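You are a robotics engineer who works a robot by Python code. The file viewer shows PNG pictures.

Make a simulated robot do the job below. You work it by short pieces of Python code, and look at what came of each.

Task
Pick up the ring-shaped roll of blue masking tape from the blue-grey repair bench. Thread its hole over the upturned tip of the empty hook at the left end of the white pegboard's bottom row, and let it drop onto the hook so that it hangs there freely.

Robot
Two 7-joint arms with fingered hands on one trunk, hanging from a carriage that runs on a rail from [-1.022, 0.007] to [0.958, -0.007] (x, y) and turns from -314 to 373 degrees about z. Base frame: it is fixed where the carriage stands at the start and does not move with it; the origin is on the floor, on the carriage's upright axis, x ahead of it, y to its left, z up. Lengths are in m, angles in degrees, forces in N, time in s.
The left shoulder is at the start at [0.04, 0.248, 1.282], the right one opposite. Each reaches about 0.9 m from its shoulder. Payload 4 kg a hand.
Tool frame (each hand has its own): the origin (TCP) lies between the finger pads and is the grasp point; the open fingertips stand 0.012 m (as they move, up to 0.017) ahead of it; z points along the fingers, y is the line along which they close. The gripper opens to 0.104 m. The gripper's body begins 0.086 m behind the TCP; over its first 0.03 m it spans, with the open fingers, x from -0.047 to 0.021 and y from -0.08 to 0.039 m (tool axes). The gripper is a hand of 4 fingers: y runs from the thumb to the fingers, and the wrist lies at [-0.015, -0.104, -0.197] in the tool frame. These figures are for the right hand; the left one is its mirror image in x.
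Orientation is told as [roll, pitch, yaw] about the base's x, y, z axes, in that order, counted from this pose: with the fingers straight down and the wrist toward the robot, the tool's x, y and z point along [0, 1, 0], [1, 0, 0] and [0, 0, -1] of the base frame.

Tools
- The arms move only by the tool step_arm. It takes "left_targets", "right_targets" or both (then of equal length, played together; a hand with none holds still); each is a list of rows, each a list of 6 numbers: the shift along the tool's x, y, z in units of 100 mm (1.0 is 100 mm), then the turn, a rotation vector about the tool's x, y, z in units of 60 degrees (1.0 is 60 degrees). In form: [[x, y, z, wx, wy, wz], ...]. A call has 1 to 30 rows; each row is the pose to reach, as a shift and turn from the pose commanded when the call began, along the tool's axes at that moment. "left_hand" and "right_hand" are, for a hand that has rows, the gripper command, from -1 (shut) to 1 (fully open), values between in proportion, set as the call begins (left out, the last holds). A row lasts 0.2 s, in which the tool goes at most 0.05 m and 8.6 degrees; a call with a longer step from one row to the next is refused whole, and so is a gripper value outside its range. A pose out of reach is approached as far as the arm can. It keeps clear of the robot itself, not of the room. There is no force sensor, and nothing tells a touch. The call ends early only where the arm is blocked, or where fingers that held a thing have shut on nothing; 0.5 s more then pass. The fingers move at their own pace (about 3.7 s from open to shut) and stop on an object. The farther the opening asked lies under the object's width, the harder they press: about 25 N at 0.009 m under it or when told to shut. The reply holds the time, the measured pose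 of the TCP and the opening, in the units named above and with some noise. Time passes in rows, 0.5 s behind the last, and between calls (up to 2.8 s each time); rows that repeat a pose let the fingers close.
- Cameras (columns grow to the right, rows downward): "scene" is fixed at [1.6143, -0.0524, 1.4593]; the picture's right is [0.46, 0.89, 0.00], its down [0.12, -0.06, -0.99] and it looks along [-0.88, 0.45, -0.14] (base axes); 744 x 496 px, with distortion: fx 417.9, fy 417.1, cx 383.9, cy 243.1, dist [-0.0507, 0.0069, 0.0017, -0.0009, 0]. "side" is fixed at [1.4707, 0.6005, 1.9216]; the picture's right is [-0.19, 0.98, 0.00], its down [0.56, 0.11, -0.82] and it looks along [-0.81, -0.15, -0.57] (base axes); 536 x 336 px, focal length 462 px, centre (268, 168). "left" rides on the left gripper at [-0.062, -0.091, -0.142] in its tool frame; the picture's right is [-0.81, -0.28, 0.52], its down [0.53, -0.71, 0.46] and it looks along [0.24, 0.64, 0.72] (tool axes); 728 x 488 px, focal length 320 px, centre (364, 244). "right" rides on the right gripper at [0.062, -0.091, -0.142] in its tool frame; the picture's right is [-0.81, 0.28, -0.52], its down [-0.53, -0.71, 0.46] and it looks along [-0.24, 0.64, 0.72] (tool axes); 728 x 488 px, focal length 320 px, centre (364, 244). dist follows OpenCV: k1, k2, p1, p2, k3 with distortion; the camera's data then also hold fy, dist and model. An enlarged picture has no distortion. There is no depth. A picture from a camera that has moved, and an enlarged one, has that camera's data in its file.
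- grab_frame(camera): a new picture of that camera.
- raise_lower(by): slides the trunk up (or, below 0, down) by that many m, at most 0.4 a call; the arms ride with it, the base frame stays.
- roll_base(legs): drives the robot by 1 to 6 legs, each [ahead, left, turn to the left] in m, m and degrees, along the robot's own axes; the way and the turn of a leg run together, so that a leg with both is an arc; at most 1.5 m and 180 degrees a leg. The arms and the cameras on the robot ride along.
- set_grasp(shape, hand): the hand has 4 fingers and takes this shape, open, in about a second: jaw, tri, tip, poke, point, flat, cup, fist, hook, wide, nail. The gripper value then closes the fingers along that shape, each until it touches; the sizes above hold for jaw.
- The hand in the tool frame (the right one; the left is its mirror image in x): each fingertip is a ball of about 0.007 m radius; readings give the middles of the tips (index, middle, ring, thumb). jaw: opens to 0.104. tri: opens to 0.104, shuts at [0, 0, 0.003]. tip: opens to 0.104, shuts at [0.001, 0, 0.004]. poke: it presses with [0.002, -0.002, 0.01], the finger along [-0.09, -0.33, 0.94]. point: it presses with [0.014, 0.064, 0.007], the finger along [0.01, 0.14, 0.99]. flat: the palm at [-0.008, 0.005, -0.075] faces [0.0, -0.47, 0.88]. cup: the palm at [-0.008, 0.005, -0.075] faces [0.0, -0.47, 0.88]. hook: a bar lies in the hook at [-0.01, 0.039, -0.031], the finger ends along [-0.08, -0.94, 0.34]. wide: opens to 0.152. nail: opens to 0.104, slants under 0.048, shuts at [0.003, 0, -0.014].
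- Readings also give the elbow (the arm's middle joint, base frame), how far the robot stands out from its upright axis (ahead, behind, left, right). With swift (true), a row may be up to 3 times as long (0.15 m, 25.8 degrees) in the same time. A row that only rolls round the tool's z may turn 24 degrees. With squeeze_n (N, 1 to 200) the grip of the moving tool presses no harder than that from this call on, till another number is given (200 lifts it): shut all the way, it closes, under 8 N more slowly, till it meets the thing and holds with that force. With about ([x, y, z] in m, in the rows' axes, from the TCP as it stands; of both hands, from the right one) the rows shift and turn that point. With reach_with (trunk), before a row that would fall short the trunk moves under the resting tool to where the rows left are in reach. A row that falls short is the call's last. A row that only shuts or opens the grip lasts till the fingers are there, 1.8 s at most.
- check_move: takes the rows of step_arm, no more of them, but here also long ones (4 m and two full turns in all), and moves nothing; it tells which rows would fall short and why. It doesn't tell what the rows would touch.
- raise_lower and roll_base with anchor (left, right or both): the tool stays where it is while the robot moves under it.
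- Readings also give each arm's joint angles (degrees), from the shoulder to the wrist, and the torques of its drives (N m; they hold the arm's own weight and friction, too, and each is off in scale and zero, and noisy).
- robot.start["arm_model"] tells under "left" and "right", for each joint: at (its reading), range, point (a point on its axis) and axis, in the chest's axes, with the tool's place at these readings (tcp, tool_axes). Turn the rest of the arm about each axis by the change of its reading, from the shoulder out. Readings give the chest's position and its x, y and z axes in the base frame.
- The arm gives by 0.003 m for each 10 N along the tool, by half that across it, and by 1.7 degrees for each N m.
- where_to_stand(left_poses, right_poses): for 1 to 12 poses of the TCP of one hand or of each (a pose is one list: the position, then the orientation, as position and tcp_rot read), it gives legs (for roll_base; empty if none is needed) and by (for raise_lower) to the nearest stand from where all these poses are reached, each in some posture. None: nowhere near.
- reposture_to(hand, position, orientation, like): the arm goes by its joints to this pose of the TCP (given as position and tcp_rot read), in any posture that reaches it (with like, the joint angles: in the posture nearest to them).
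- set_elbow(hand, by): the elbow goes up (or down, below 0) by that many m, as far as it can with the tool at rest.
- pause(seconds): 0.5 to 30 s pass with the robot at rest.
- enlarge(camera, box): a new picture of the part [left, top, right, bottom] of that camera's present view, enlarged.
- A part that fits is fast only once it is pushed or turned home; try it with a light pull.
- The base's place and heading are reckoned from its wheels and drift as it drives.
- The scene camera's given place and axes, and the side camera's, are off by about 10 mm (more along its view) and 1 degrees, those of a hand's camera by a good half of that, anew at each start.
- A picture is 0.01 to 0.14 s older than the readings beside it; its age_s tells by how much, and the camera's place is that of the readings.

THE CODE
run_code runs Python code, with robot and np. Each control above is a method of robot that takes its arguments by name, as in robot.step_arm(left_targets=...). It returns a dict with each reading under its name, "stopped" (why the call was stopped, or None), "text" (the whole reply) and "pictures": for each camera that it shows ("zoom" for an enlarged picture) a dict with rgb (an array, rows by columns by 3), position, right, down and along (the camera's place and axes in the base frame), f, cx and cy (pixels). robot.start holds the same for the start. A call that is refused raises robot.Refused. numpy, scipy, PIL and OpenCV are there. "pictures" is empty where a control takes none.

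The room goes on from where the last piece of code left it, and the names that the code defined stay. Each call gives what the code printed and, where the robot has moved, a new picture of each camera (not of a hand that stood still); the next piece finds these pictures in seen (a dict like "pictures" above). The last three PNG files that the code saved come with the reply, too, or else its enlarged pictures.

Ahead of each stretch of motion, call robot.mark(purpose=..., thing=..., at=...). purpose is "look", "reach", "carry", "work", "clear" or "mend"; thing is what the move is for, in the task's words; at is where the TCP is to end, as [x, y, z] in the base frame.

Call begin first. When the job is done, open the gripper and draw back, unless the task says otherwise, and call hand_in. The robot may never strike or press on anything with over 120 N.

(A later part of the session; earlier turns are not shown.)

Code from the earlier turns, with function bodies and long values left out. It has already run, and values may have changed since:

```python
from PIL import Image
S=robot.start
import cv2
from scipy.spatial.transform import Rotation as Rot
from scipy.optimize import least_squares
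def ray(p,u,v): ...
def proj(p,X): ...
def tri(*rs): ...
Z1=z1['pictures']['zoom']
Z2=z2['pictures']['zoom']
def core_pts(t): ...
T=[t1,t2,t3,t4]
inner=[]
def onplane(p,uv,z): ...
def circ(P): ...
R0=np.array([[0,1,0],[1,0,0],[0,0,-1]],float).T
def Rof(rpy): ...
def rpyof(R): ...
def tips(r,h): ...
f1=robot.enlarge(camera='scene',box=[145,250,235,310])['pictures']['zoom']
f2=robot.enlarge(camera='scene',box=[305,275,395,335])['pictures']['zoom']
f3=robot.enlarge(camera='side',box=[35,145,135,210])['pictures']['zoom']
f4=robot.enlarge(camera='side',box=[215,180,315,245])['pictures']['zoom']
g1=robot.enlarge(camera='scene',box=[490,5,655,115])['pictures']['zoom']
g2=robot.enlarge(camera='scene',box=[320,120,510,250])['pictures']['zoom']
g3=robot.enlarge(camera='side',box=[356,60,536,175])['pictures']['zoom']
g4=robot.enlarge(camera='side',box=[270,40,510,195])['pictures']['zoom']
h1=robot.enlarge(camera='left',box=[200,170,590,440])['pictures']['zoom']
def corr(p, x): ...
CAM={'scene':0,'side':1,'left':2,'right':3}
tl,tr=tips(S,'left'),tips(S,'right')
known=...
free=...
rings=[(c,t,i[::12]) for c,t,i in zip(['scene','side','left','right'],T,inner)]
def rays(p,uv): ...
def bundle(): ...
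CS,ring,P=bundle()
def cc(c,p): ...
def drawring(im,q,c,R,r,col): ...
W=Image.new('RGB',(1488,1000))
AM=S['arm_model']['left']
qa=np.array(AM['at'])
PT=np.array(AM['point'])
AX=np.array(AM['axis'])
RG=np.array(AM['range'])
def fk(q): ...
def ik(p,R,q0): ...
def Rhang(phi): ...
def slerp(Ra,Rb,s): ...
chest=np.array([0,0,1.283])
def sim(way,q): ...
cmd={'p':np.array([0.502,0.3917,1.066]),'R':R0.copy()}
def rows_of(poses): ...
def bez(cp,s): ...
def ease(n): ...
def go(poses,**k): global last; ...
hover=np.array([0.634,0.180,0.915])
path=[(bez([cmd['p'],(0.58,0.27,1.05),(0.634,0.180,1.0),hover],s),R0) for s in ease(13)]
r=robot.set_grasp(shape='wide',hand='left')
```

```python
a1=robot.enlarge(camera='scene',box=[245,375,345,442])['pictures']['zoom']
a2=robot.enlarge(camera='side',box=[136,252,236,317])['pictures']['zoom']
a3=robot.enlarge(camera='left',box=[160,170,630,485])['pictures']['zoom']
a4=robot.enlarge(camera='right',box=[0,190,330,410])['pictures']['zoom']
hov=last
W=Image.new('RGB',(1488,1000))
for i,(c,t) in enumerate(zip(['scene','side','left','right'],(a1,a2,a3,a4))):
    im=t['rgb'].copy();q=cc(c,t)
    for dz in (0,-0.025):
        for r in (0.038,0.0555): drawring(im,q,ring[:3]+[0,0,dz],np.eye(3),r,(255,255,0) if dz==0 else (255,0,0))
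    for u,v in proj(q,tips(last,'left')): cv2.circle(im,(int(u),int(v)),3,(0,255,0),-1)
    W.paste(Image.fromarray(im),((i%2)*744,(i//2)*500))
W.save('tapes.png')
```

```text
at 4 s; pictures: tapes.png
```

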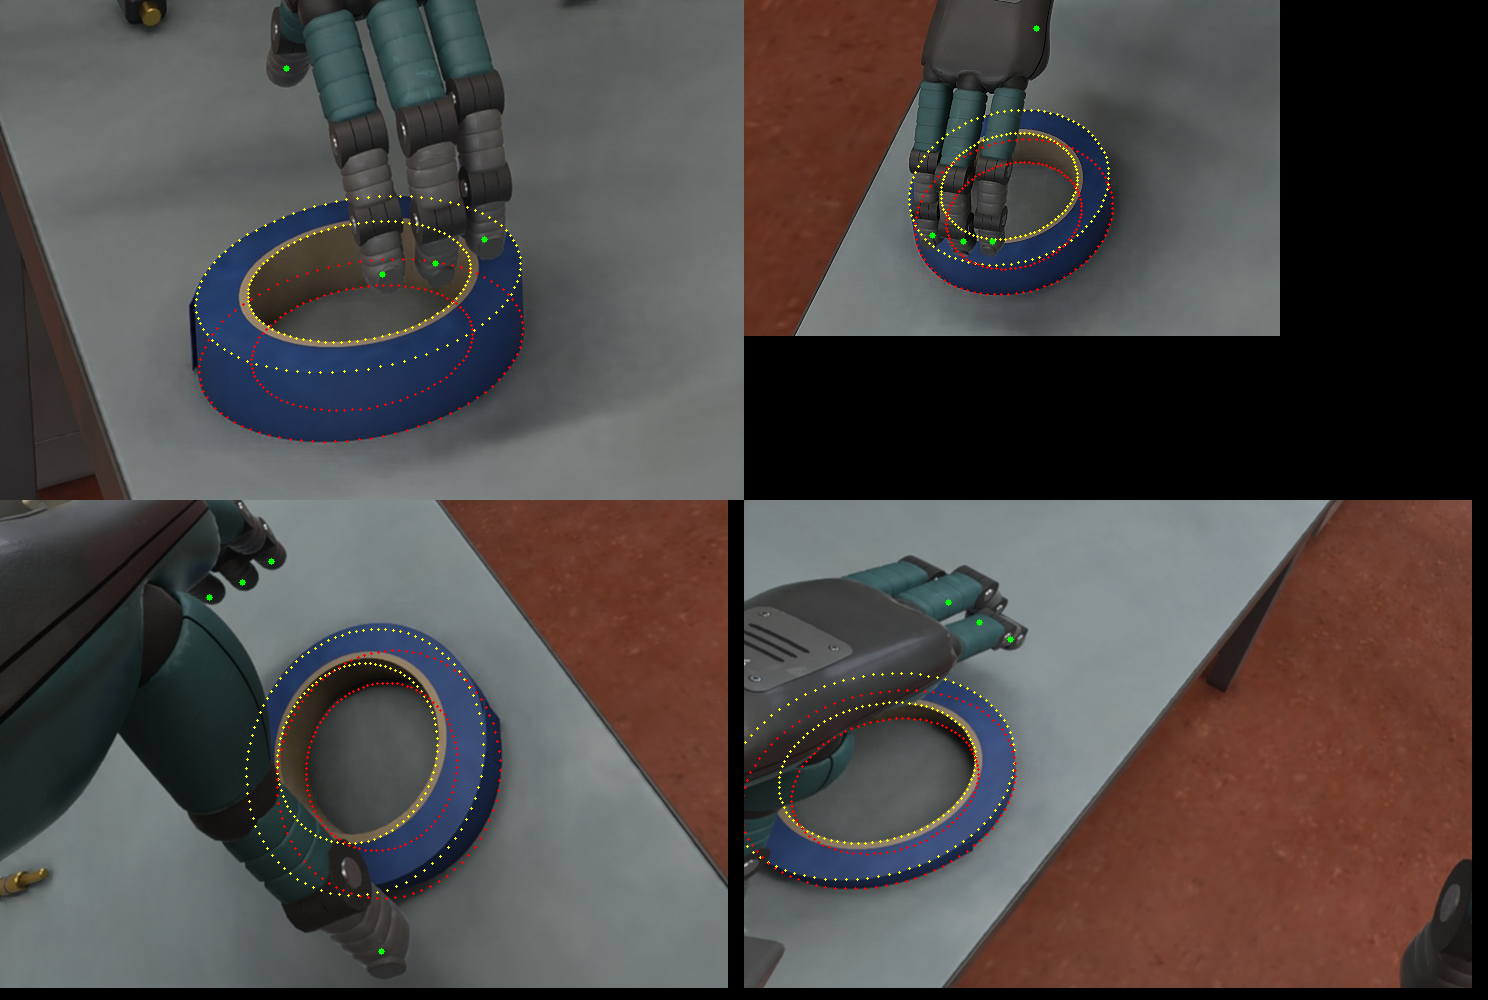

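```python
def core_edge(t,c,angs=np.arange(0,360,6),rmax=400):
    im=cv2.GaussianBlur(t['rgb'].astype(np.float32),(0,0),0.7);D=im[...,0]-im[...,2]
    from scipy.ndimage import map_coordinates
    out=[]
    for a in np.radians(angs):
        s=np.arange(5,rmax,0.25);u=c[0]+s*np.cos(a);v=c[1]+s*np.sin(a)
        d=map_coordinates(D,[v,u],order=1);g=map_coordinates(im[...,2]-im[...,1],[v,u],order=1)
        for i in range(12,len(s)-14):
            if d[i]>-5>=d[i+1] and d[i-10]>18 and d[i+12]<-25 and g[i+12]>18:
                out.append((u[i],v[i]));break
    return np.array(out)
e3=core_edge(a3,(365,245));print(len(e3))
rings.append(('left',a3,e3))
th=tips(hov,'left')
known+=[('scene',a1,th[0],(384,272)),('scene',a1,th[1],(437,266)),('scene',a1,th[2],(485,239)),('scene',a1,th[3],(286,67)),
('side',a2,th[0],(186,234)),('side',a2,th[1],(217,242)),('side',a2,th[2],(247,240)),
('left',a3,th[0],(272,57)),('left',a3,th[1],(243,79)),('left',a3,th[2],(211,92)),('left',a3,th[3],(381,447))]
CS,ring,P=bundle()
```

```text
46
cost 29.15444263884797
[[-0.0003 -0.0022  0.0007 -0.0147  0.0002  0.0099]
 [ 0.001  -0.0057 -0.0043 -0.0061 -0.0079  0.0046]
 [-0.0031 -0.0005 -0.0079  0.0033  0.0042 -0.0056]
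 [ 0.0071  0.0024  0.0021 -0.0019  0.0077 -0.0035]]
ring [0.6346 0.1844 0.8765 0.0413] [0.0005 0.0004 0.0005 0.0001]
tipL [0.9628 0.7113 1.5462] [0.0026 0.0024 0.0017]
tipR [0.985  0.7112 1.5462] [0.0025 0.0024 0.0018]
bendL [0.9636 0.7195 1.528 ] [0.0025 0.0024 0.0017]
bendR [0.9852 0.7194 1.5284] [0.0025 0.0024 0.0018]
baseR [0.9864 0.7631 1.5267] [0.0025 0.0025 0.0018]
plateTR [0.9916 0.7669 1.5487] [0.0026 0.0025 0.0018]
plateBR [0.9918 0.7668 1.5213] [0.0025 0.0025 0.0018]
plateTL [0.9564 0.7667 1.5489] [0.0026 0.0025 0.0018]
shelfLoF [0.5735 0.5562 1.3007] [0.0025 0.0013 0.0013]
shelfLoB [0.5732 0.78   1.3014] [0.0028 0.0017 0.0015]
shelfHiF [0.57   0.5568 1.6004] [0.0029 0.0016 0.0012]
shelfHiB [0.5724 0.7807 1.6003] [0.0032 0.002  0.0014]
strapR [1.0497 0.7236 1.7023] [0.0027 0.0027 0.0018]
gogFR [1.0087 0.6959 1.6803] [0.0053 0.0045 0.0033]
gogFRb [1.0095 0.6906 1.6419] [0.0052 0.0045 0.0034]
gogFL [0.9268 0.6854 1.6515] [0.0057 0.0044 0.0033]
at 4 s; pictures: none, as the robot has not moved
```

```python
gp=np.array([0.6345,0.1795,0.8645])
robot.mark(purpose='reach',thing='roll of blue masking tape',at=gp.tolist())
p0=cmd['p'].copy()
go([(p0+(gp-p0)*s,R0) for s in ease(5)])
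go([(gp,R0)]*2,left_hand=-1,squeeze_n=18)
def quad(boxes,name='q.png'):
    out=[];W=Image.new('RGB',(1488,1000 if len(boxes)>2 else 500))
    for i,(c,b) in enumerate(boxes):
        t=robot.enlarge(camera=c,box=b)['pictures']['zoom'];out.append(t)
        W.paste(Image.fromarray(t['rgb']),((i%2)*744,(i//2)*500))
    W.save(name);return out
b=quad([('scene',[245,378,345,445]),('side',[136,255,236,320]),('left',[120,150,590,465]),('right',[0,220,270,400])])
```

```text
None
{'time': 5.3, 'left_position': [0.6334, 0.1798, 0.8643], 'left_tcp_rot': [0.0, 0.0, 0.0], 'left_grip_width': 0.1364, 'left_shape': 'wide', 'left_fingertips': [[-0.0061, 0.0751, -0.0073], [0.0114, 0.0756, -0.0065], [0.028, 0.0757, -0.0105], [-0.0002, -0.0769, -0.0077]], 'left_joint angles': [26.7, 16.9, -27.0, 85.2, 10.8, -68.6, 26.1], 'left_joint torques': [14.96, -0.13, 3.73, 7.48, -0.22, 0.6, 0.06], 'left_elbow': [0.2047, 0.3303, 1.0161], "left joints allow a turn about the tool's z of": [100.0, -110.0], 'chest position': [0.0006, -0.0002, 1.283]}
None
{'time': 8.1, 'left_position': [0.6335, 0.1799, 0.8657], 'left_tcp_rot': [-0.1, 0.3, 0.1], 'left_grip_width': 0.1148, 'left_shape': 'wide', 'left_fingertips': [[-0.0055, 0.0531, 0.0048], [0.0112, 0.0507, 0.0038], [0.0272, 0.0496, -0.0004], [0.0002, -0.0711, -0.005]], 'left_joint angles': [27.0, 16.8, -27.0, 85.1, 11.0, -68.9, 26.0], 'left_joint torques': [13.75, 0.35, 3.4, 6.91, -0.35, 0.26, 0.01], 'left_elbow': [0.2071, 0.328, 1.0153], "left joints allow a turn about the tool's z of": [100.0, -110.0], 'chest position': [0.0007, -0.0002, 1.283]}
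at 8 s; pictures: scene, left, side, q.png
```

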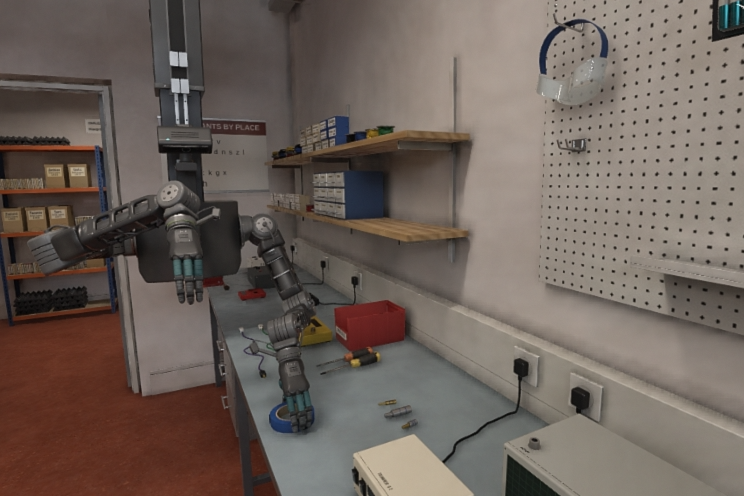

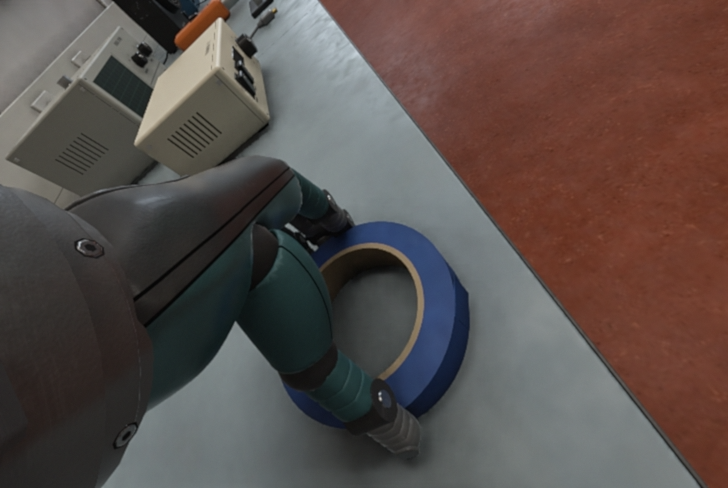

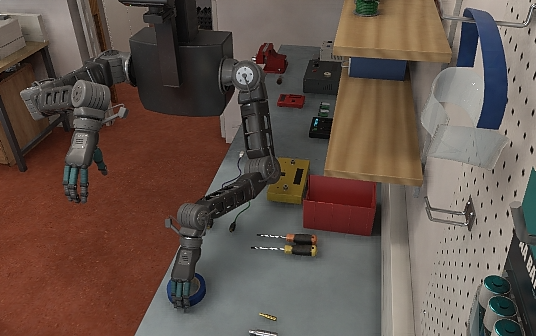

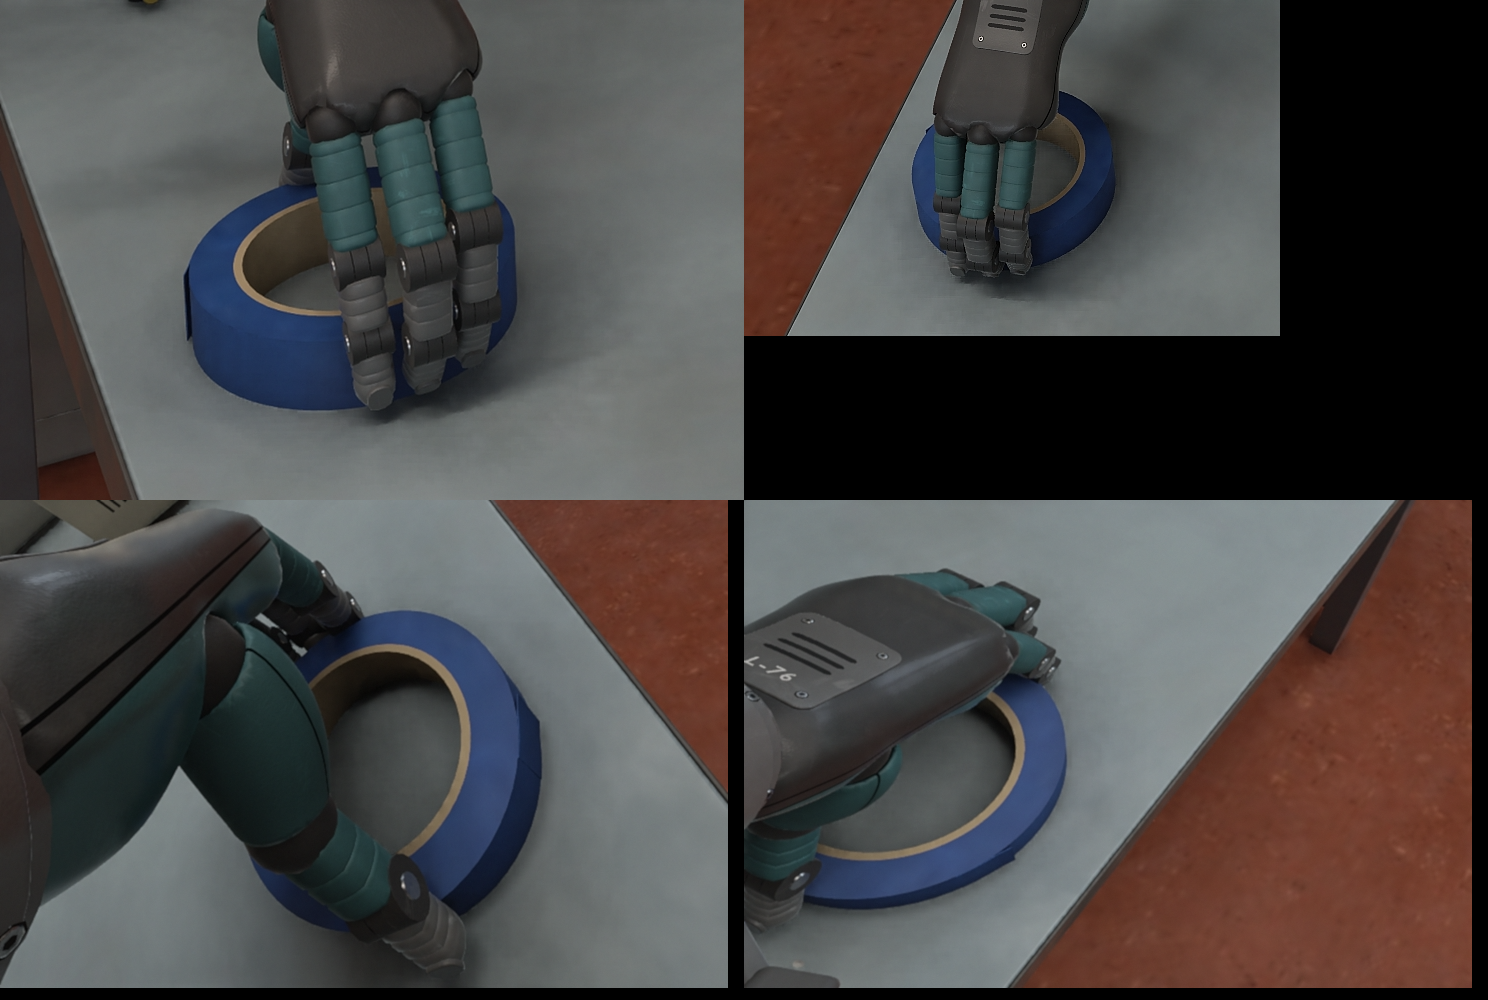

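```python
grasped=last
robot.mark(purpose='carry',thing='roll of blue masking tape',at=[0.98,0.742,1.495])
p0=cmd['p'].copy();p1=p0+[0,0,0.03]
go([(p0+(p1-p0)*s,R0) for s in ease(4)])
b2=quad([('scene',[245,372,345,439]),('side',[136,250,236,315]),('left',[120,150,590,465]),('right',[0,220,270,400])])
def fit_inhand(t,r,c0=(385,260)):
    e=core_edge(t,c0);q=cc('left',t);Rt=Rof(r['left_tcp_rot']);pt=np.array(r['left_position'])
    o=Rt.T@(q['position']-pt);d=rays(q,e)@Rt
    def f(x):
        n=np.r_[x[3],x[4],1];n/=np.linalg.norm(n)
        X=o+d*(((x[:3]-o)@n)/(d@n))[:,None]
        return (np.linalg.norm(X-x[:3],axis=1)-ring[3])*1000
    s=least_squares(f,[0.005,-0.009,-0.011,0,0],loss='soft_l1',f_scale=0.2,x_scale=0.01)
    print(len(e),s.x[:3],np.degrees(s.x[3:]),np.std(s.fun));return s.x
fit_inhand(b[2],grasped);fit_inhand(b2[2],last)
```

```text
None
{'time': 9.3, 'left_position': [0.6334, 0.1793, 0.8944], 'left_tcp_rot': [0.0, 0.0, 0.0], 'left_grip_width': 0.1152, 'left_shape': 'wide', 'left_fingertips': [[-0.0059, 0.054, 0.0033], [0.0111, 0.0512, 0.0036], [0.0272, 0.0496, -0.0004], [-0.0001, -0.0671, -0.0045]], 'left_joint angles': [28.1, 17.2, -26.3, 88.4, 11.7, -72.8, 25.7], 'left_joint torques': [15.65, 0.71, 4.04, 8.2, -0.28, 0.54, 0.11], 'left_elbow': [0.2114, 0.3304, 1.0179], "left joints allow a turn about the tool's z of": [110.0, -110.0], 'chest position': [0.0006, -0.0002, 1.283]}
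35 [ 0.0043 -0.0056 -0.0095] [0.2261 0.5114] 0.051182703875418935
34 [ 0.0036 -0.0051 -0.0093] [0.4936 0.8397] 0.029290349961428867
at 9 s; pictures: scene, left, side, q.png
```

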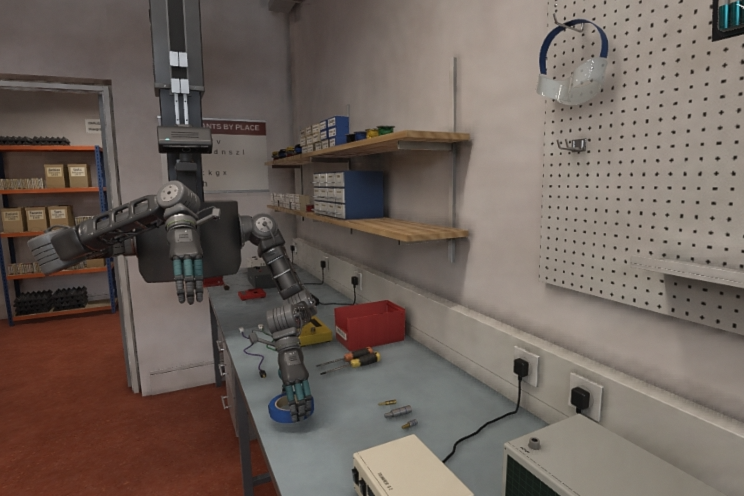

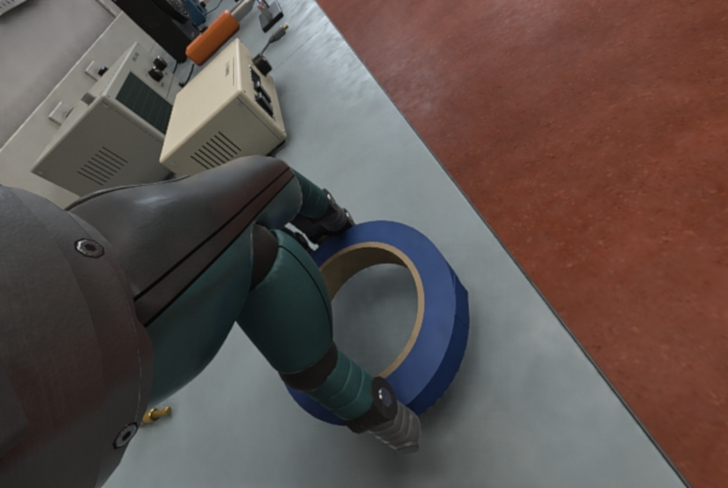

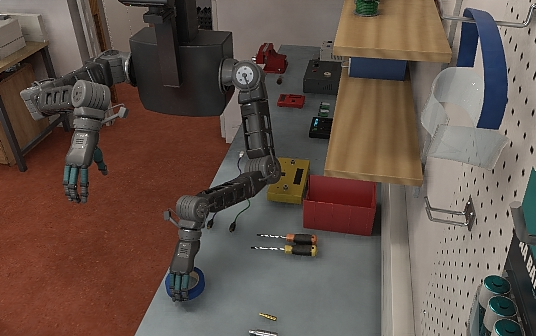

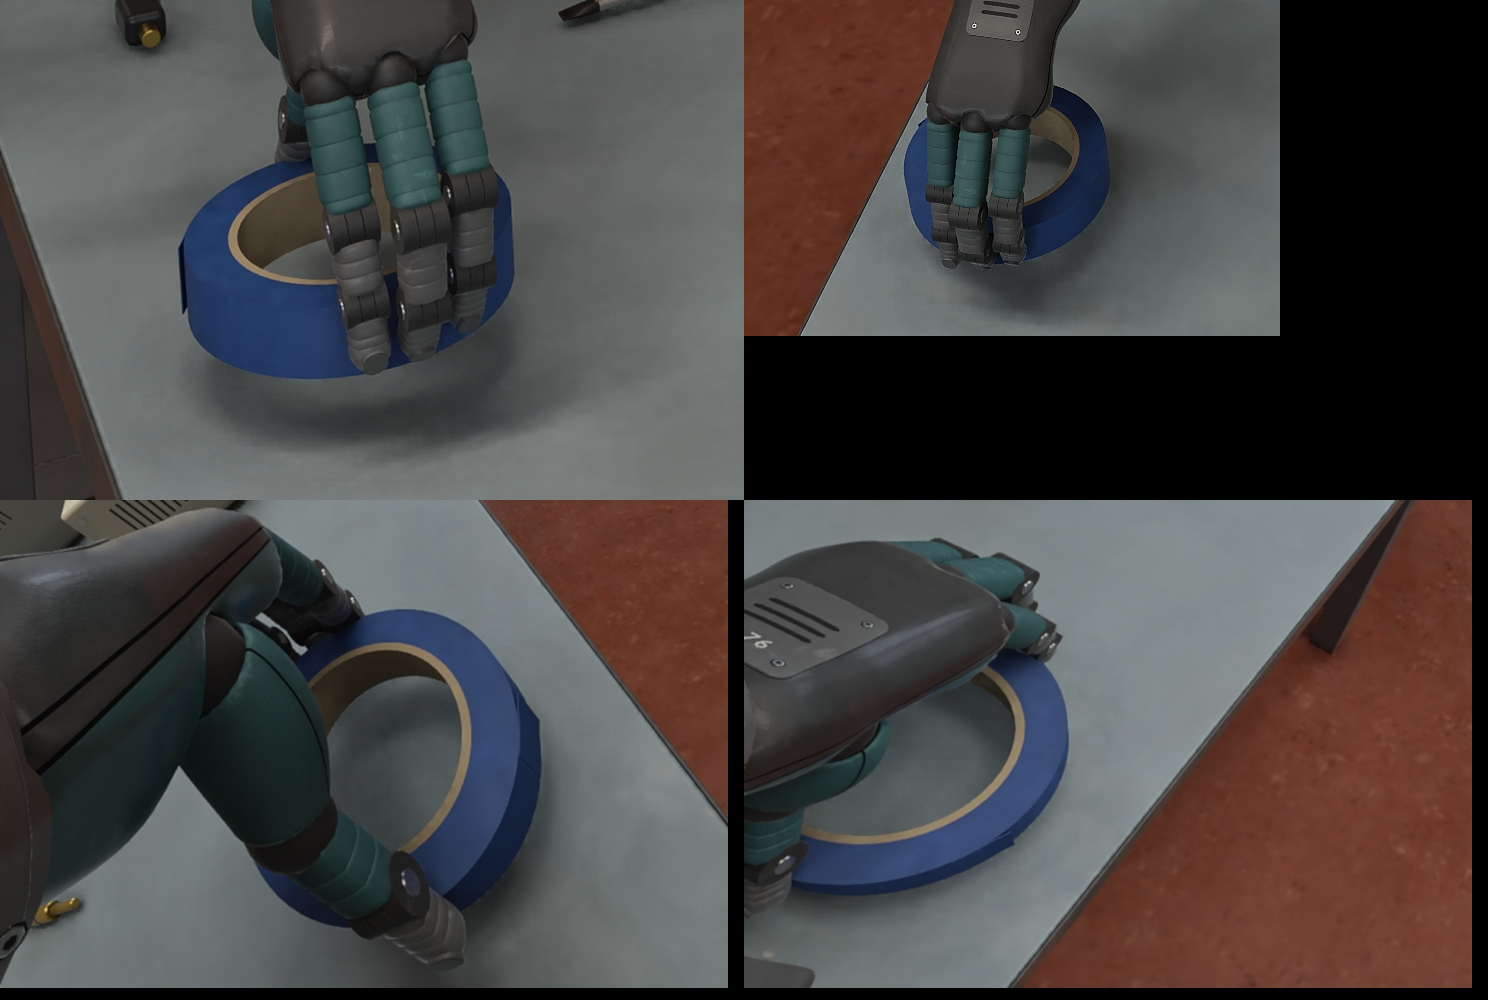

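```python
z=robot.enlarge(camera='left',box=[120,150,590,465]);print({k:v for k,v in z.items() if k!='pictures'})
fit_inhand(z['pictures']['zoom'],last)
RH=Rhang(15)
p0=cmd['p'].copy();carry=np.array([0.46,0.48,1.50])
n=28
def trap(n,a=0.25):
    t=(np.arange(n)+0.5)/n;v=np.minimum(1,np.minimum(t,1-t)/a);v=np.sin(v*np.pi/2);return np.cumsum(v)/v.sum()
path=[(bez([p0,p0+[0,0.03,0.2],(0.52,0.42,1.28),carry],s),slerp(R0,RH,s)) for s in trap(n)]
print(max(np.linalg.norm(a[0]-b_[0]) for a,b_ in zip(path[:-1],path[1:])))
print(robot.check_move(left_targets=rows_of(path))['text'])
q=np.array(last['left_joint angles'])
for p,R in path[::3]:
    q,e=ik(p-chest,R,q);pts=fk(q)[2]+chest
    print(p,np.round(q),'elb',pts[3],'wr',pts[5],'cam',p+R@np.array([-0.062,-0.091,-0.142]))
```

```text
{'stopped': None, 'text': '1.55 times; it has an f, cx and cy of its own', '1.55 times; it has an f, cx and cy of its own': ''}
35 [ 0.0036 -0.005  -0.0091] [0.5021 0.9663] 0.04968700237222687
0.03265352562366838
every row is in reach
left fingertips at the last pose, as now bent (base frame): [[0.513, 0.485, 1.507], [0.507, 0.485, 1.523], [0.501, 0.481, 1.538], [0.394, 0.477, 1.482]]
[0.6345 0.18   0.8974] [ 28.  17. -27.  88.  11. -73.  26.] elb [0.2137 0.3311 1.0199] wr [0.5299 0.1933 1.0946] cam [0.5434 0.1168 1.0389]
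[0.6327 0.1889 0.9383] [ 31.  17. -27.  93.   6. -81.  25.] elb [0.2241 0.3286 1.0263] wr [0.5253 0.1798 1.1342] cam [0.5407 0.1098 1.0708]
[0.6227 0.2151 1.0101] [ 34.  17. -27.  99.  -1. -93.  19.] elb [0.2405 0.3277 1.0386] wr [0.5112 0.1668 1.1978] cam [0.5299 0.1104 1.1228]
[0.6039 0.2548 1.0869] [  38.   18.  -26.  106.   -9. -104.   10.] elb [0.2549 0.333  1.0531] wr [0.4894 0.1667 1.2576] cam [0.5116 0.1271 1.1734]
[0.579  0.3019 1.1639] [  41.   19.  -24.  112.  -17. -110.   -3.] elb [0.2661 0.3443 1.0688] wr [0.4631 0.1782 1.3098] cam [0.4884 0.1572 1.22  ]
[0.5503 0.352  1.2418] [  45.   22.  -21.  117.  -25. -113.  -18.] elb [0.2746 0.3599 1.0861] wr [0.4346 0.1986 1.3561] cam [0.4627 0.1968 1.2647]
[0.52   0.4008 1.321 ] [  48.   25.  -17.  122.  -30. -111.  -33.] elb [0.2814 0.3769 1.1057] wr [0.4062 0.2245 1.3985] cam [0.4365 0.2421 1.3095]
[0.4904 0.4435 1.4023] [  52.   28.  -13.  124.  -33. -106.  -47.] elb [0.2882 0.3924 1.1285] wr [0.38   0.2526 1.4392] cam [0.4119 0.2885 1.3565]
[0.4679 0.4716 1.4721] [ 57.  29. -10. 124. -34. -99. -57.] elb [0.2951 0.4029 1.1515] wr [0.3614 0.2749 1.4736] cam [0.3941 0.325  1.3989]
[0.46 0.48 1.5 ] [ 59.  30.  -9. 123. -33. -97. -61.] elb [0.2981 0.4063 1.1619] wr [0.3553 0.2828 1.4875] cam [0.3881 0.338  1.4166]
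at 9 s; pictures: scene, side, 039_zoom.png
```

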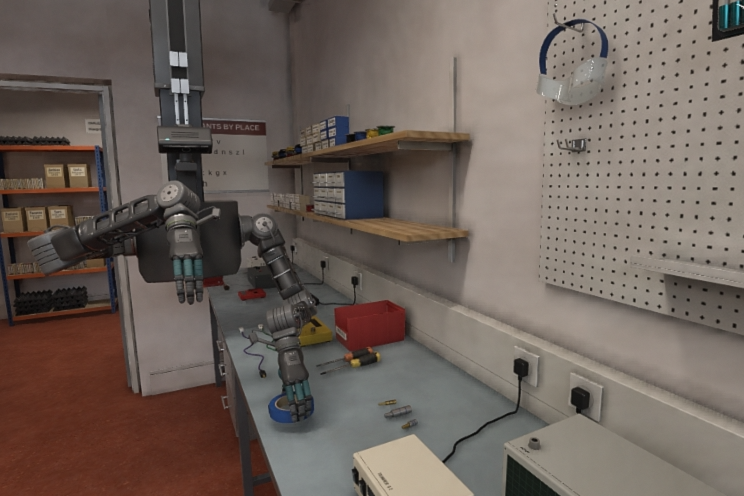

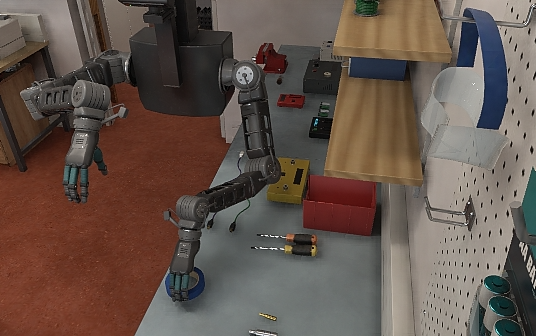

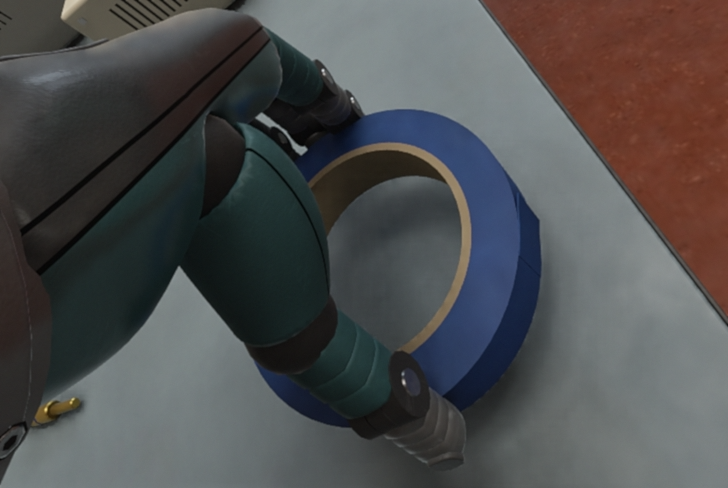

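```python
path=[(bez([p0,p0+[0,0.09,0.15],(0.54,0.47,1.22),carry],s),slerp(R0,RH,1-(1-s)**1.6)) for s in trap(28)]
q=np.array(last['left_joint angles']);mn=0;my=1
for p,R in path:
    q,e=ik(p-chest,R,q);pts=fk(q)[2]+chest;mn=min(mn,q[5]);my=min(my,pts[5][1])
chk=robot.check_move(left_targets=rows_of(path))['text'];print(mn,my,chk)
assert chk.startswith('every row') and my>0.15
robot.mark(purpose='carry',thing='roll of blue masking tape',at=[0.98,0.742,1.495])
go(path)
z=robot.enlarge(camera='left',box=[120,150,590,465])
fit_inhand(z['pictures']['zoom'],last)
```

```text
-100.6956399913642 0.16259701297159745 every row is in reach
left fingertips at the last pose, as now bent (base frame): [[0.513, 0.485, 1.507], [0.507, 0.485, 1.523], [0.501, 0.481, 1.538], [0.394, 0.477, 1.482]]
stopped in row 27 (left hand): the arm was blocked; the commanded pose is now the measured one
{'time': 16.0, 'left_position': [0.4681, 0.4775, 1.4722], 'left_tcp_rot': [89.9, -14.8, 0.0], 'left_grip_width': 0.1157, 'left_shape': 'wide', 'left_fingertips': [[-0.0062, 0.0531, 0.0052], [0.0104, 0.0493, 0.0045], [0.0272, 0.0496, -0.0004], [0.0007, -0.0708, -0.0056]], 'left_joint angles': [65.6, 55.9, -29.0, 124.5, -14.2, -105.9, -34.8], 'left_joint torques': [13.55, 3.19, 5.61, 0.66, -0.77, 0.79, 0.05], 'left_elbow': [0.2265, 0.5087, 1.2268], "left joints allow a turn about the tool's z of": [20.0, -220.0], 'chest position': [0.0006, 0.0, 1.283]}
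26 [ 0.0053 -0.0073 -0.0084] [ 1.1222 -0.0267] 0.03104009448567452
at 16 s; pictures: scene, left, side, 044_zoom.png
```

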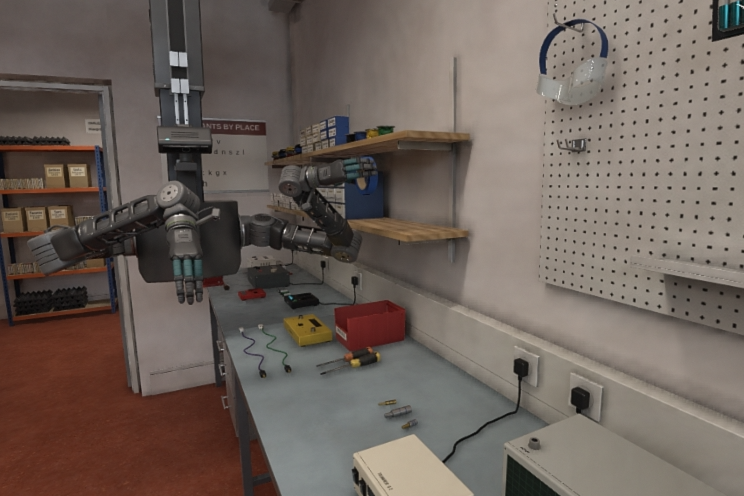

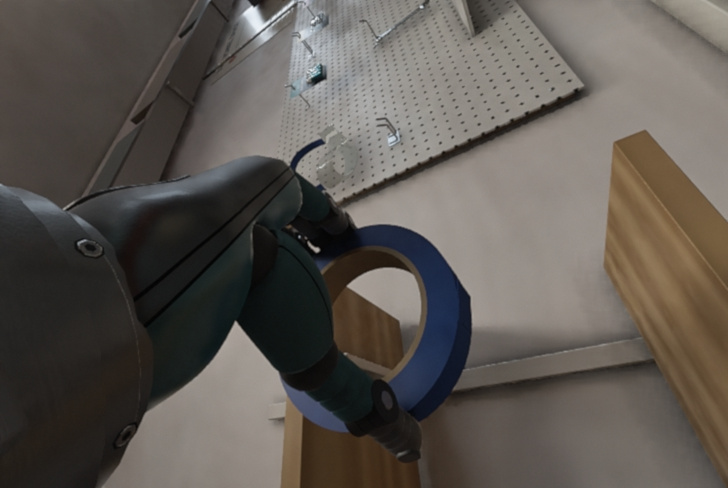

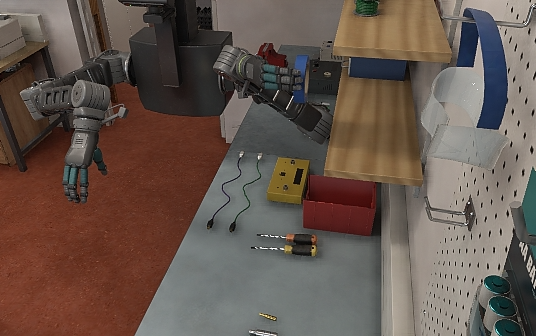

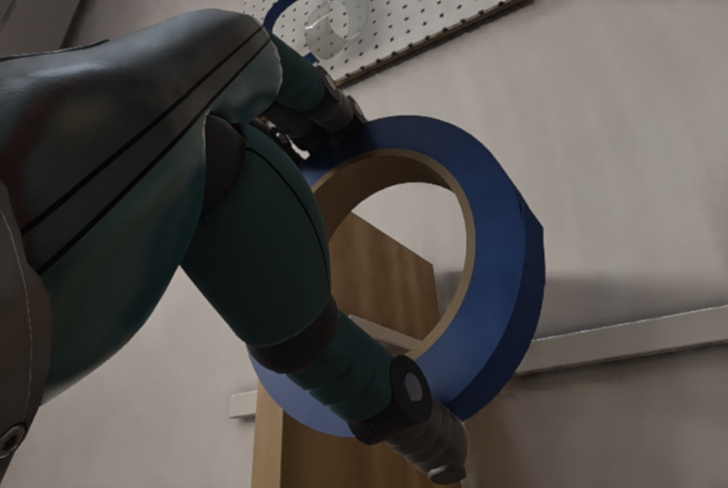

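```python
print(last['text'])
cmd['p']=np.array(last['left_position']);cmd['R']=Rof(last['left_tcp_rot'])
b3=quad([('scene',[290,195,410,275]),('side',[270,75,390,153]),('scene',[250,100,480,255]),('side',[300,0,480,115])])
A=S['pictures']['scene']['rgb'][100:270,250:480];B=seen['scene']['rgb'][100:270,250:480]
A2=S['pictures']['side']['rgb'][0:170,250:480];B2=seen['side']['rgb'][0:170,250:480]
Image.fromarray(np.vstack([np.hstack([A,B]),np.hstack([A2,B2])])).resize((1380,1020),Image.LANCZOS).save('cmp.png')
# elbow circle
q=np.array(last['left_joint angles'])
def ik_elb(p,R,q0,ez):
    def f(q):
        a,B,pts=fk(q);return np.r_[(a-p)*1000,Rot.from_matrix(B@R.T).as_rotvec()*300,(pts[3,2]-ez)*100,(q-q0)*0.002]
    s=least_squares(f,q0,bounds=(RG[:,0],RG[:,1]));return s.x
for ez in (1.2268,1.2,1.18,1.16,1.15,1.14,1.13):
    q=ik_elb(cmd['p']-chest,cmd['R'],q,ez-1.283);print(np.round(q),fk(q)[2][3]+chest)
```

```text
time: 16.0
left_position: [0.4681, 0.4775, 1.4722]
left_tcp_rot: [89.9, -14.8, 0.0]
left_grip_width: 0.1157
left_shape: wide
left_fingertips: [[-0.0062, 0.0531, 0.0052], [0.0104, 0.0493, 0.0045], [0.0272, 0.0496, -0.0004], [0.0007, -0.0708, -0.0056]]
left_joint angles: [65.6, 55.9, -29.0, 124.5, -14.2, -105.9, -34.8]
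left_joint torques: [13.55, 3.19, 5.61, 0.66, -0.77, 0.79, 0.05]
left_elbow: [0.2265, 0.5087, 1.2268]
right_position: [0.6359, -0.0205, 1.2232]
right_tcp_rot: [0.1, -0.1, 0.0]
right_grip_width: 0.1036
right_shape: jaw
right_fingertips: [[0.0061, 0.0572, 0.0031], [-0.0108, 0.0585, 0.0041], [-0.0269, 0.0593, 0.0], [-0.0005, -0.0591, 0.0021]]
right_joint angles: [91.1, 17.5, -70.1, 81.5, -124.7, 91.5, -122.6]
right_joint torques: [18.28, 0.35, 9.31, -0.06, -0.42, -0.4, 0.18]
right_elbow: [0.3588, -0.3186, 1.2987]
left joints allow a turn about the tool's z of: [20.0, -220.0]
trunk travel left (down, up): [-0.404, 0.359]
robot x, y, heading: [0.002, -0.0016, 0.1]
stands out: [0.712, 0.094, 0.592, 0.396]
chest position: [0.0006, 0.0, 1.283]
chest axes: [[1.0, -0.0001, 0.0], [0.0001, 1.0, 0.0002], [0.0, -0.0002, 1.0]]
stopped in row 27 (left hand): the arm was blocked; the commanded pose is now the measured one
[  66.   56.  -29.  124.  -14. -106.  -35.] [0.2287 0.5081 1.2268]
[  61.   49.  -22.  124.  -20. -104.  -41.] [0.2455 0.4873 1.2   ]
[  58.   44.  -17.  124.  -25. -102.  -46.] [0.2584 0.4672 1.18  ]
[ 56.  38. -13. 124. -29. -99. -52.] [0.272  0.4415 1.16  ]
[ 55.  34. -11. 124. -32. -97. -55.] [0.279  0.4256 1.15  ]
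[ 54.  30.  -9. 124. -35. -95. -58.] [0.2864 0.4067 1.14  ]
[ 53.  25.  -6. 124. -38. -93. -62.] [0.2942 0.3833 1.13  ]
at 16 s; pictures: q.png, cmp.png
```

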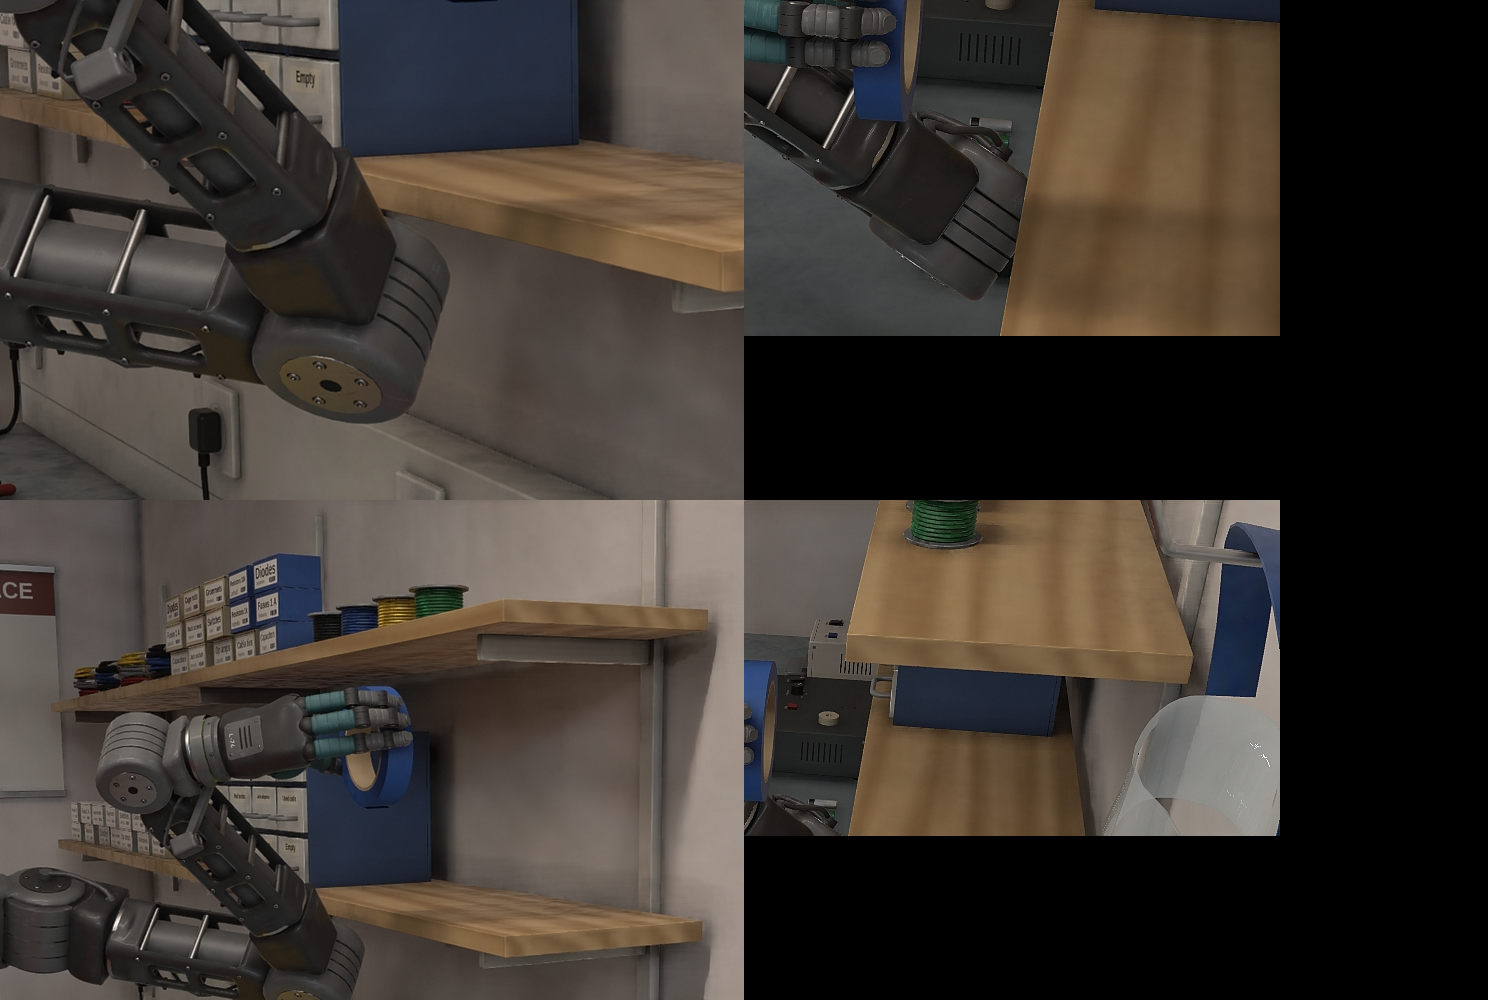

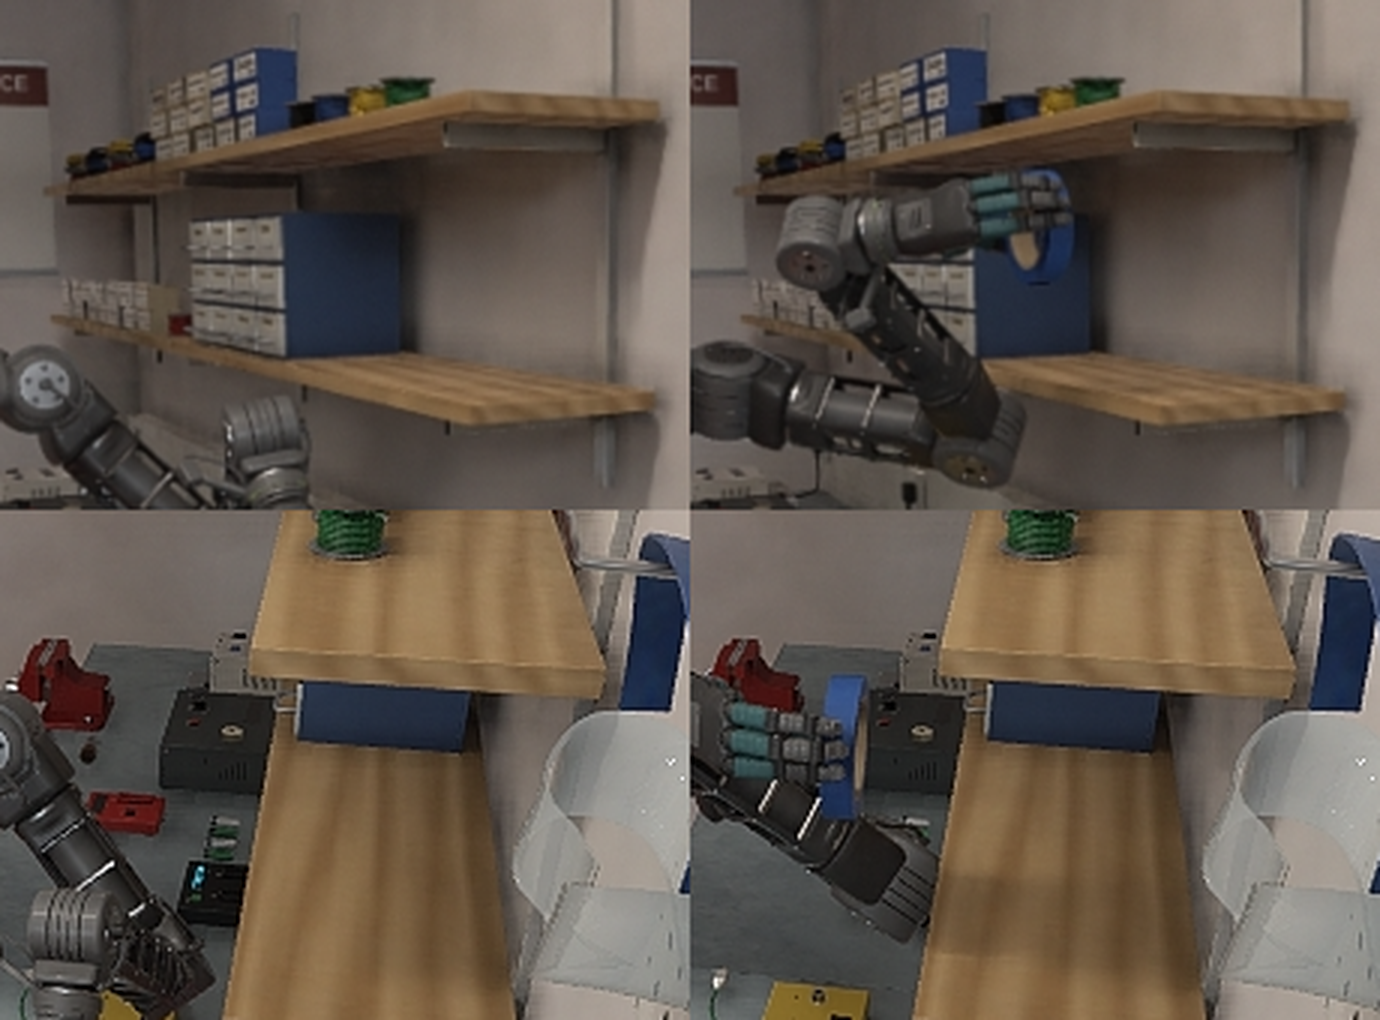

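```python
def dshelf(X):
    lo=np.array([-2,0.556,1.25]);hi=np.array([0.574,0.79,1.301]);return np.linalg.norm(np.maximum(0,np.maximum(lo-X,X-hi)))
for dx in (0.52,0.6,0.68,0.75):
    print('dx',dx)
    ch=chest+[dx,0,0]
    for tp in ((0.98,0.64,1.525),(0.98,0.742,1.525)):
        q=np.array([55,34,-11,124,-32,-97,-55.]);q,_=ik(np.array(tp)-ch,RH,q)
        for ez in (1.18,1.22,1.26,1.30,1.36):
            q=ik_elb(np.array(tp)-ch,RH,q+[0,3,0,0,0,0,0],ez-1.283);E=fk(q)[2][3]+ch
            print('   ',tp[1],np.round(q),E,round(dshelf(E),3))
```

```text
dx 0.52
    0.64 [ 55.  45.   7. 111. -13. -81. -60.] [0.7635 0.4812 1.18  ] 0.215
    0.64 [ 54.  62.  -3. 111.  -3. -83. -44.] [0.7009 0.5354 1.22  ] 0.132
    0.64 [ 60.  74. -15. 111.   4. -83. -33.] [0.6576 0.5585 1.26  ] 0.084
    0.64 [ 87.  83. -48. 111.  10. -82. -23.] [0.6228 0.5677 1.3   ] 0.049
    0.64 [ 170.   82. -137.  111.   16.  -80.  -14.] [0.5933 0.5672 1.3416] 0.045
    0.742 [ 59.  39.  21.  98. -12. -66. -75.] [0.7856 0.4607 1.1817] 0.242
    0.742 [ 49.  66.   7.  98.   2. -68. -47.] [0.6779 0.5456 1.22  ] 0.109
    0.742 [ 47.  78.  -2.  98.   8. -67. -35.] [0.6297 0.5659 1.26  ] 0.056
    0.742 [ 81.  88. -44.  98.  13. -65. -24.] [0.595  0.5719 1.2998] 0.021
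    0.742 [ 170.   88. -135.   98.   14.  -65.  -22.] [0.5873 0.5718 1.312 ] 0.017
dx 0.6
    0.64 [ 45.  55.  18. 122.  -2. -88. -58.] [0.7864 0.5207 1.18  ] 0.226
    0.64 [ 33.  71.  21. 122.   7. -88. -43.] [0.7157 0.559  1.22  ] 0.145
    0.64 [  6.  82.  41. 122.  14. -85. -32.] [0.6656 0.5724 1.26  ] 0.092
    0.64 [-66.  84. 109. 122.  18. -83. -24.] [0.6337 0.5741 1.2914] 0.06
    0.64 [-66.  85. 109. 122.  18. -83. -24.] [0.6342 0.5741 1.2916] 0.06
    0.742 [ 62.  31.  33. 109. -10. -72. -93.] [0.8919 0.4277 1.18  ] 0.35
    0.742 [  74.   16.   40.  109.  -17.  -68. -110.] [0.9403 0.3584 1.22  ] 0.417
    0.742 [  82.    8.   46.  109.  -22.  -65. -122.] [0.9587 0.3128 1.26  ] 0.455
    0.742 [  90.    1.   52.  109.  -25.  -61. -132.] [0.9642 0.2775 1.3   ] 0.479
    0.742 [ 101.   -7.   61.  109.  -28.  -55. -145.] [0.9565 0.2371 1.36  ] 0.502
dx 0.68
    0.64 [ 64.  26.  30. 131. -15. -92. -98.] [0.987  0.4043 1.18  ] 0.446
    0.64 [  74.   10.   34.  131.  -24.  -86. -114.] [1.0313 0.3218 1.22  ] 0.515
    0.64 [  82.   -1.   38.  131.  -30.  -81. -125.] [1.0448 0.2638 1.26  ] 0.554
    0.64 [  89.   -9.   43.  131.  -33.  -75. -135.] [1.044  0.2172 1.3   ] 0.579
    0.64 [ 101.  -20.   52.  131.  -37.  -67. -147.] [1.0247 0.1618 1.36  ] 0.602
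    0.742 [ 61.  36.  39. 117.  -2. -82. -98.] [0.951 0.454 1.18 ] 0.397
    0.742 [  73.   23.   42.  117.  -11.  -80. -113.] [1.0041 0.3952 1.22  ] 0.46
    0.742 [  82.   15.   46.  117.  -16.  -78. -124.] [1.0283 0.3515 1.26  ] 0.498
    0.742 [  89.    8.   50.  117.  -21.  -75. -134.] [1.0386 0.3152 1.3   ] 0.523
    0.742 [ 101.   -1.   57.  117.  -26.  -69. -146.] [1.036  0.2701 1.36  ] 0.546
dx 0.75
    0.64 [  56.   45.   37.  136.    2. -103.  -88.] [0.9841 0.489  1.18  ] 0.421
    0.64 [  72.   26.   35.  136.  -13. -101. -110.] [1.069  0.4047 1.22  ] 0.518
    0.64 [  81.   14.   36.  136.  -22.  -97. -123.] [1.1009 0.3435 1.26  ] 0.568
    0.64 [  89.    4.   39.  136.  -29.  -92. -133.] [1.1127 0.2911 1.3   ] 0.6
    0.64 [ 100.   -8.   45.  136.  -36.  -83. -146.] [1.1057 0.2233 1.36  ] 0.63
    0.742 [ 56.  44.  47. 122.   7. -90. -97.] [0.9809 0.4916 1.18  ] 0.418
    0.742 [  71.   33.   45.  122.   -3.  -90. -112.] [1.0441 0.4425 1.22  ] 0.485
    0.742 [  81.   24.   46.  122.  -10.  -89. -123.] [1.0764 0.4022 1.26  ] 0.525
    0.742 [  89.   17.   48.  122.  -16.  -87. -133.] [1.0933 0.3664 1.3   ] 0.553
    0.742 [ 101.    8.   53.  122.  -23.  -82. -146.] [1.0989 0.3184 1.36  ] 0.579
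at 16 s; pictures: none, as the robot has not moved
```

```python
robot.mark(purpose='mend',thing='roll of blue masking tape (elbow clear of the shelf)',at=cmd['p'].tolist())
last=robot.set_elbow(hand='left',by=-0.085)
print(last['text'])
z=robot.enlarge(camera='left',box=[120,150,590,465])
fit_inhand(z['pictures']['zoom'],last)
```

```text
time: 17.2
left_position: [0.4683, 0.4771, 1.4717]
left_tcp_rot: [89.7, -14.8, -0.2]
left_grip_width: 0.1164
left_shape: wide
left_fingertips: [[-0.0062, 0.0531, 0.0052], [0.0104, 0.0493, 0.0045], [0.0272, 0.0496, -0.0004], [0.0007, -0.0708, -0.0056]]
left_joint angles: [53.9, 31.3, -9.0, 124.6, -33.4, -96.0, -57.2]
left_joint torques: [14.45, 3.83, 2.84, 2.49, -0.43, 1.19, 0.04]
left_elbow: [0.2845, 0.414, 1.1421]
right_position: [0.636, -0.0211, 1.2233]
right_tcp_rot: [0.1, -0.1, 0.0]
right_grip_width: 0.1036
right_shape: jaw
right_fingertips: [[0.0061, 0.0572, 0.0031], [-0.0108, 0.0585, 0.0041], [-0.0269, 0.0593, 0.0], [-0.0005, -0.0591, 0.0021]]
right_joint angles: [91.0, 17.5, -70.1, 81.5, -124.8, 91.4, -122.6]
right_joint torques: [17.75, 0.43, 8.99, 0.09, -0.44, -0.44, 0.18]
right_elbow: [0.3588, -0.3186, 1.2987]
trunk travel left (down, up): [-0.404, 0.359]
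robot x, y, heading: [0.0019, -0.0016, 0.1]
stands out: [0.712, 0.094, 0.493, 0.396]
chest position: [-0.0002, 0.0001, 1.2822]
chest axes: [[1.0, 0.0, 0.0], [0.0, 1.0, -0.0005], [0.0, 0.0005, 1.0]]
26 [ 0.0047 -0.0085 -0.0086] [ 2.4254 -0.4107] 0.03455666579139618
at 17 s; pictures: scene, side, 051_zoom.png
```

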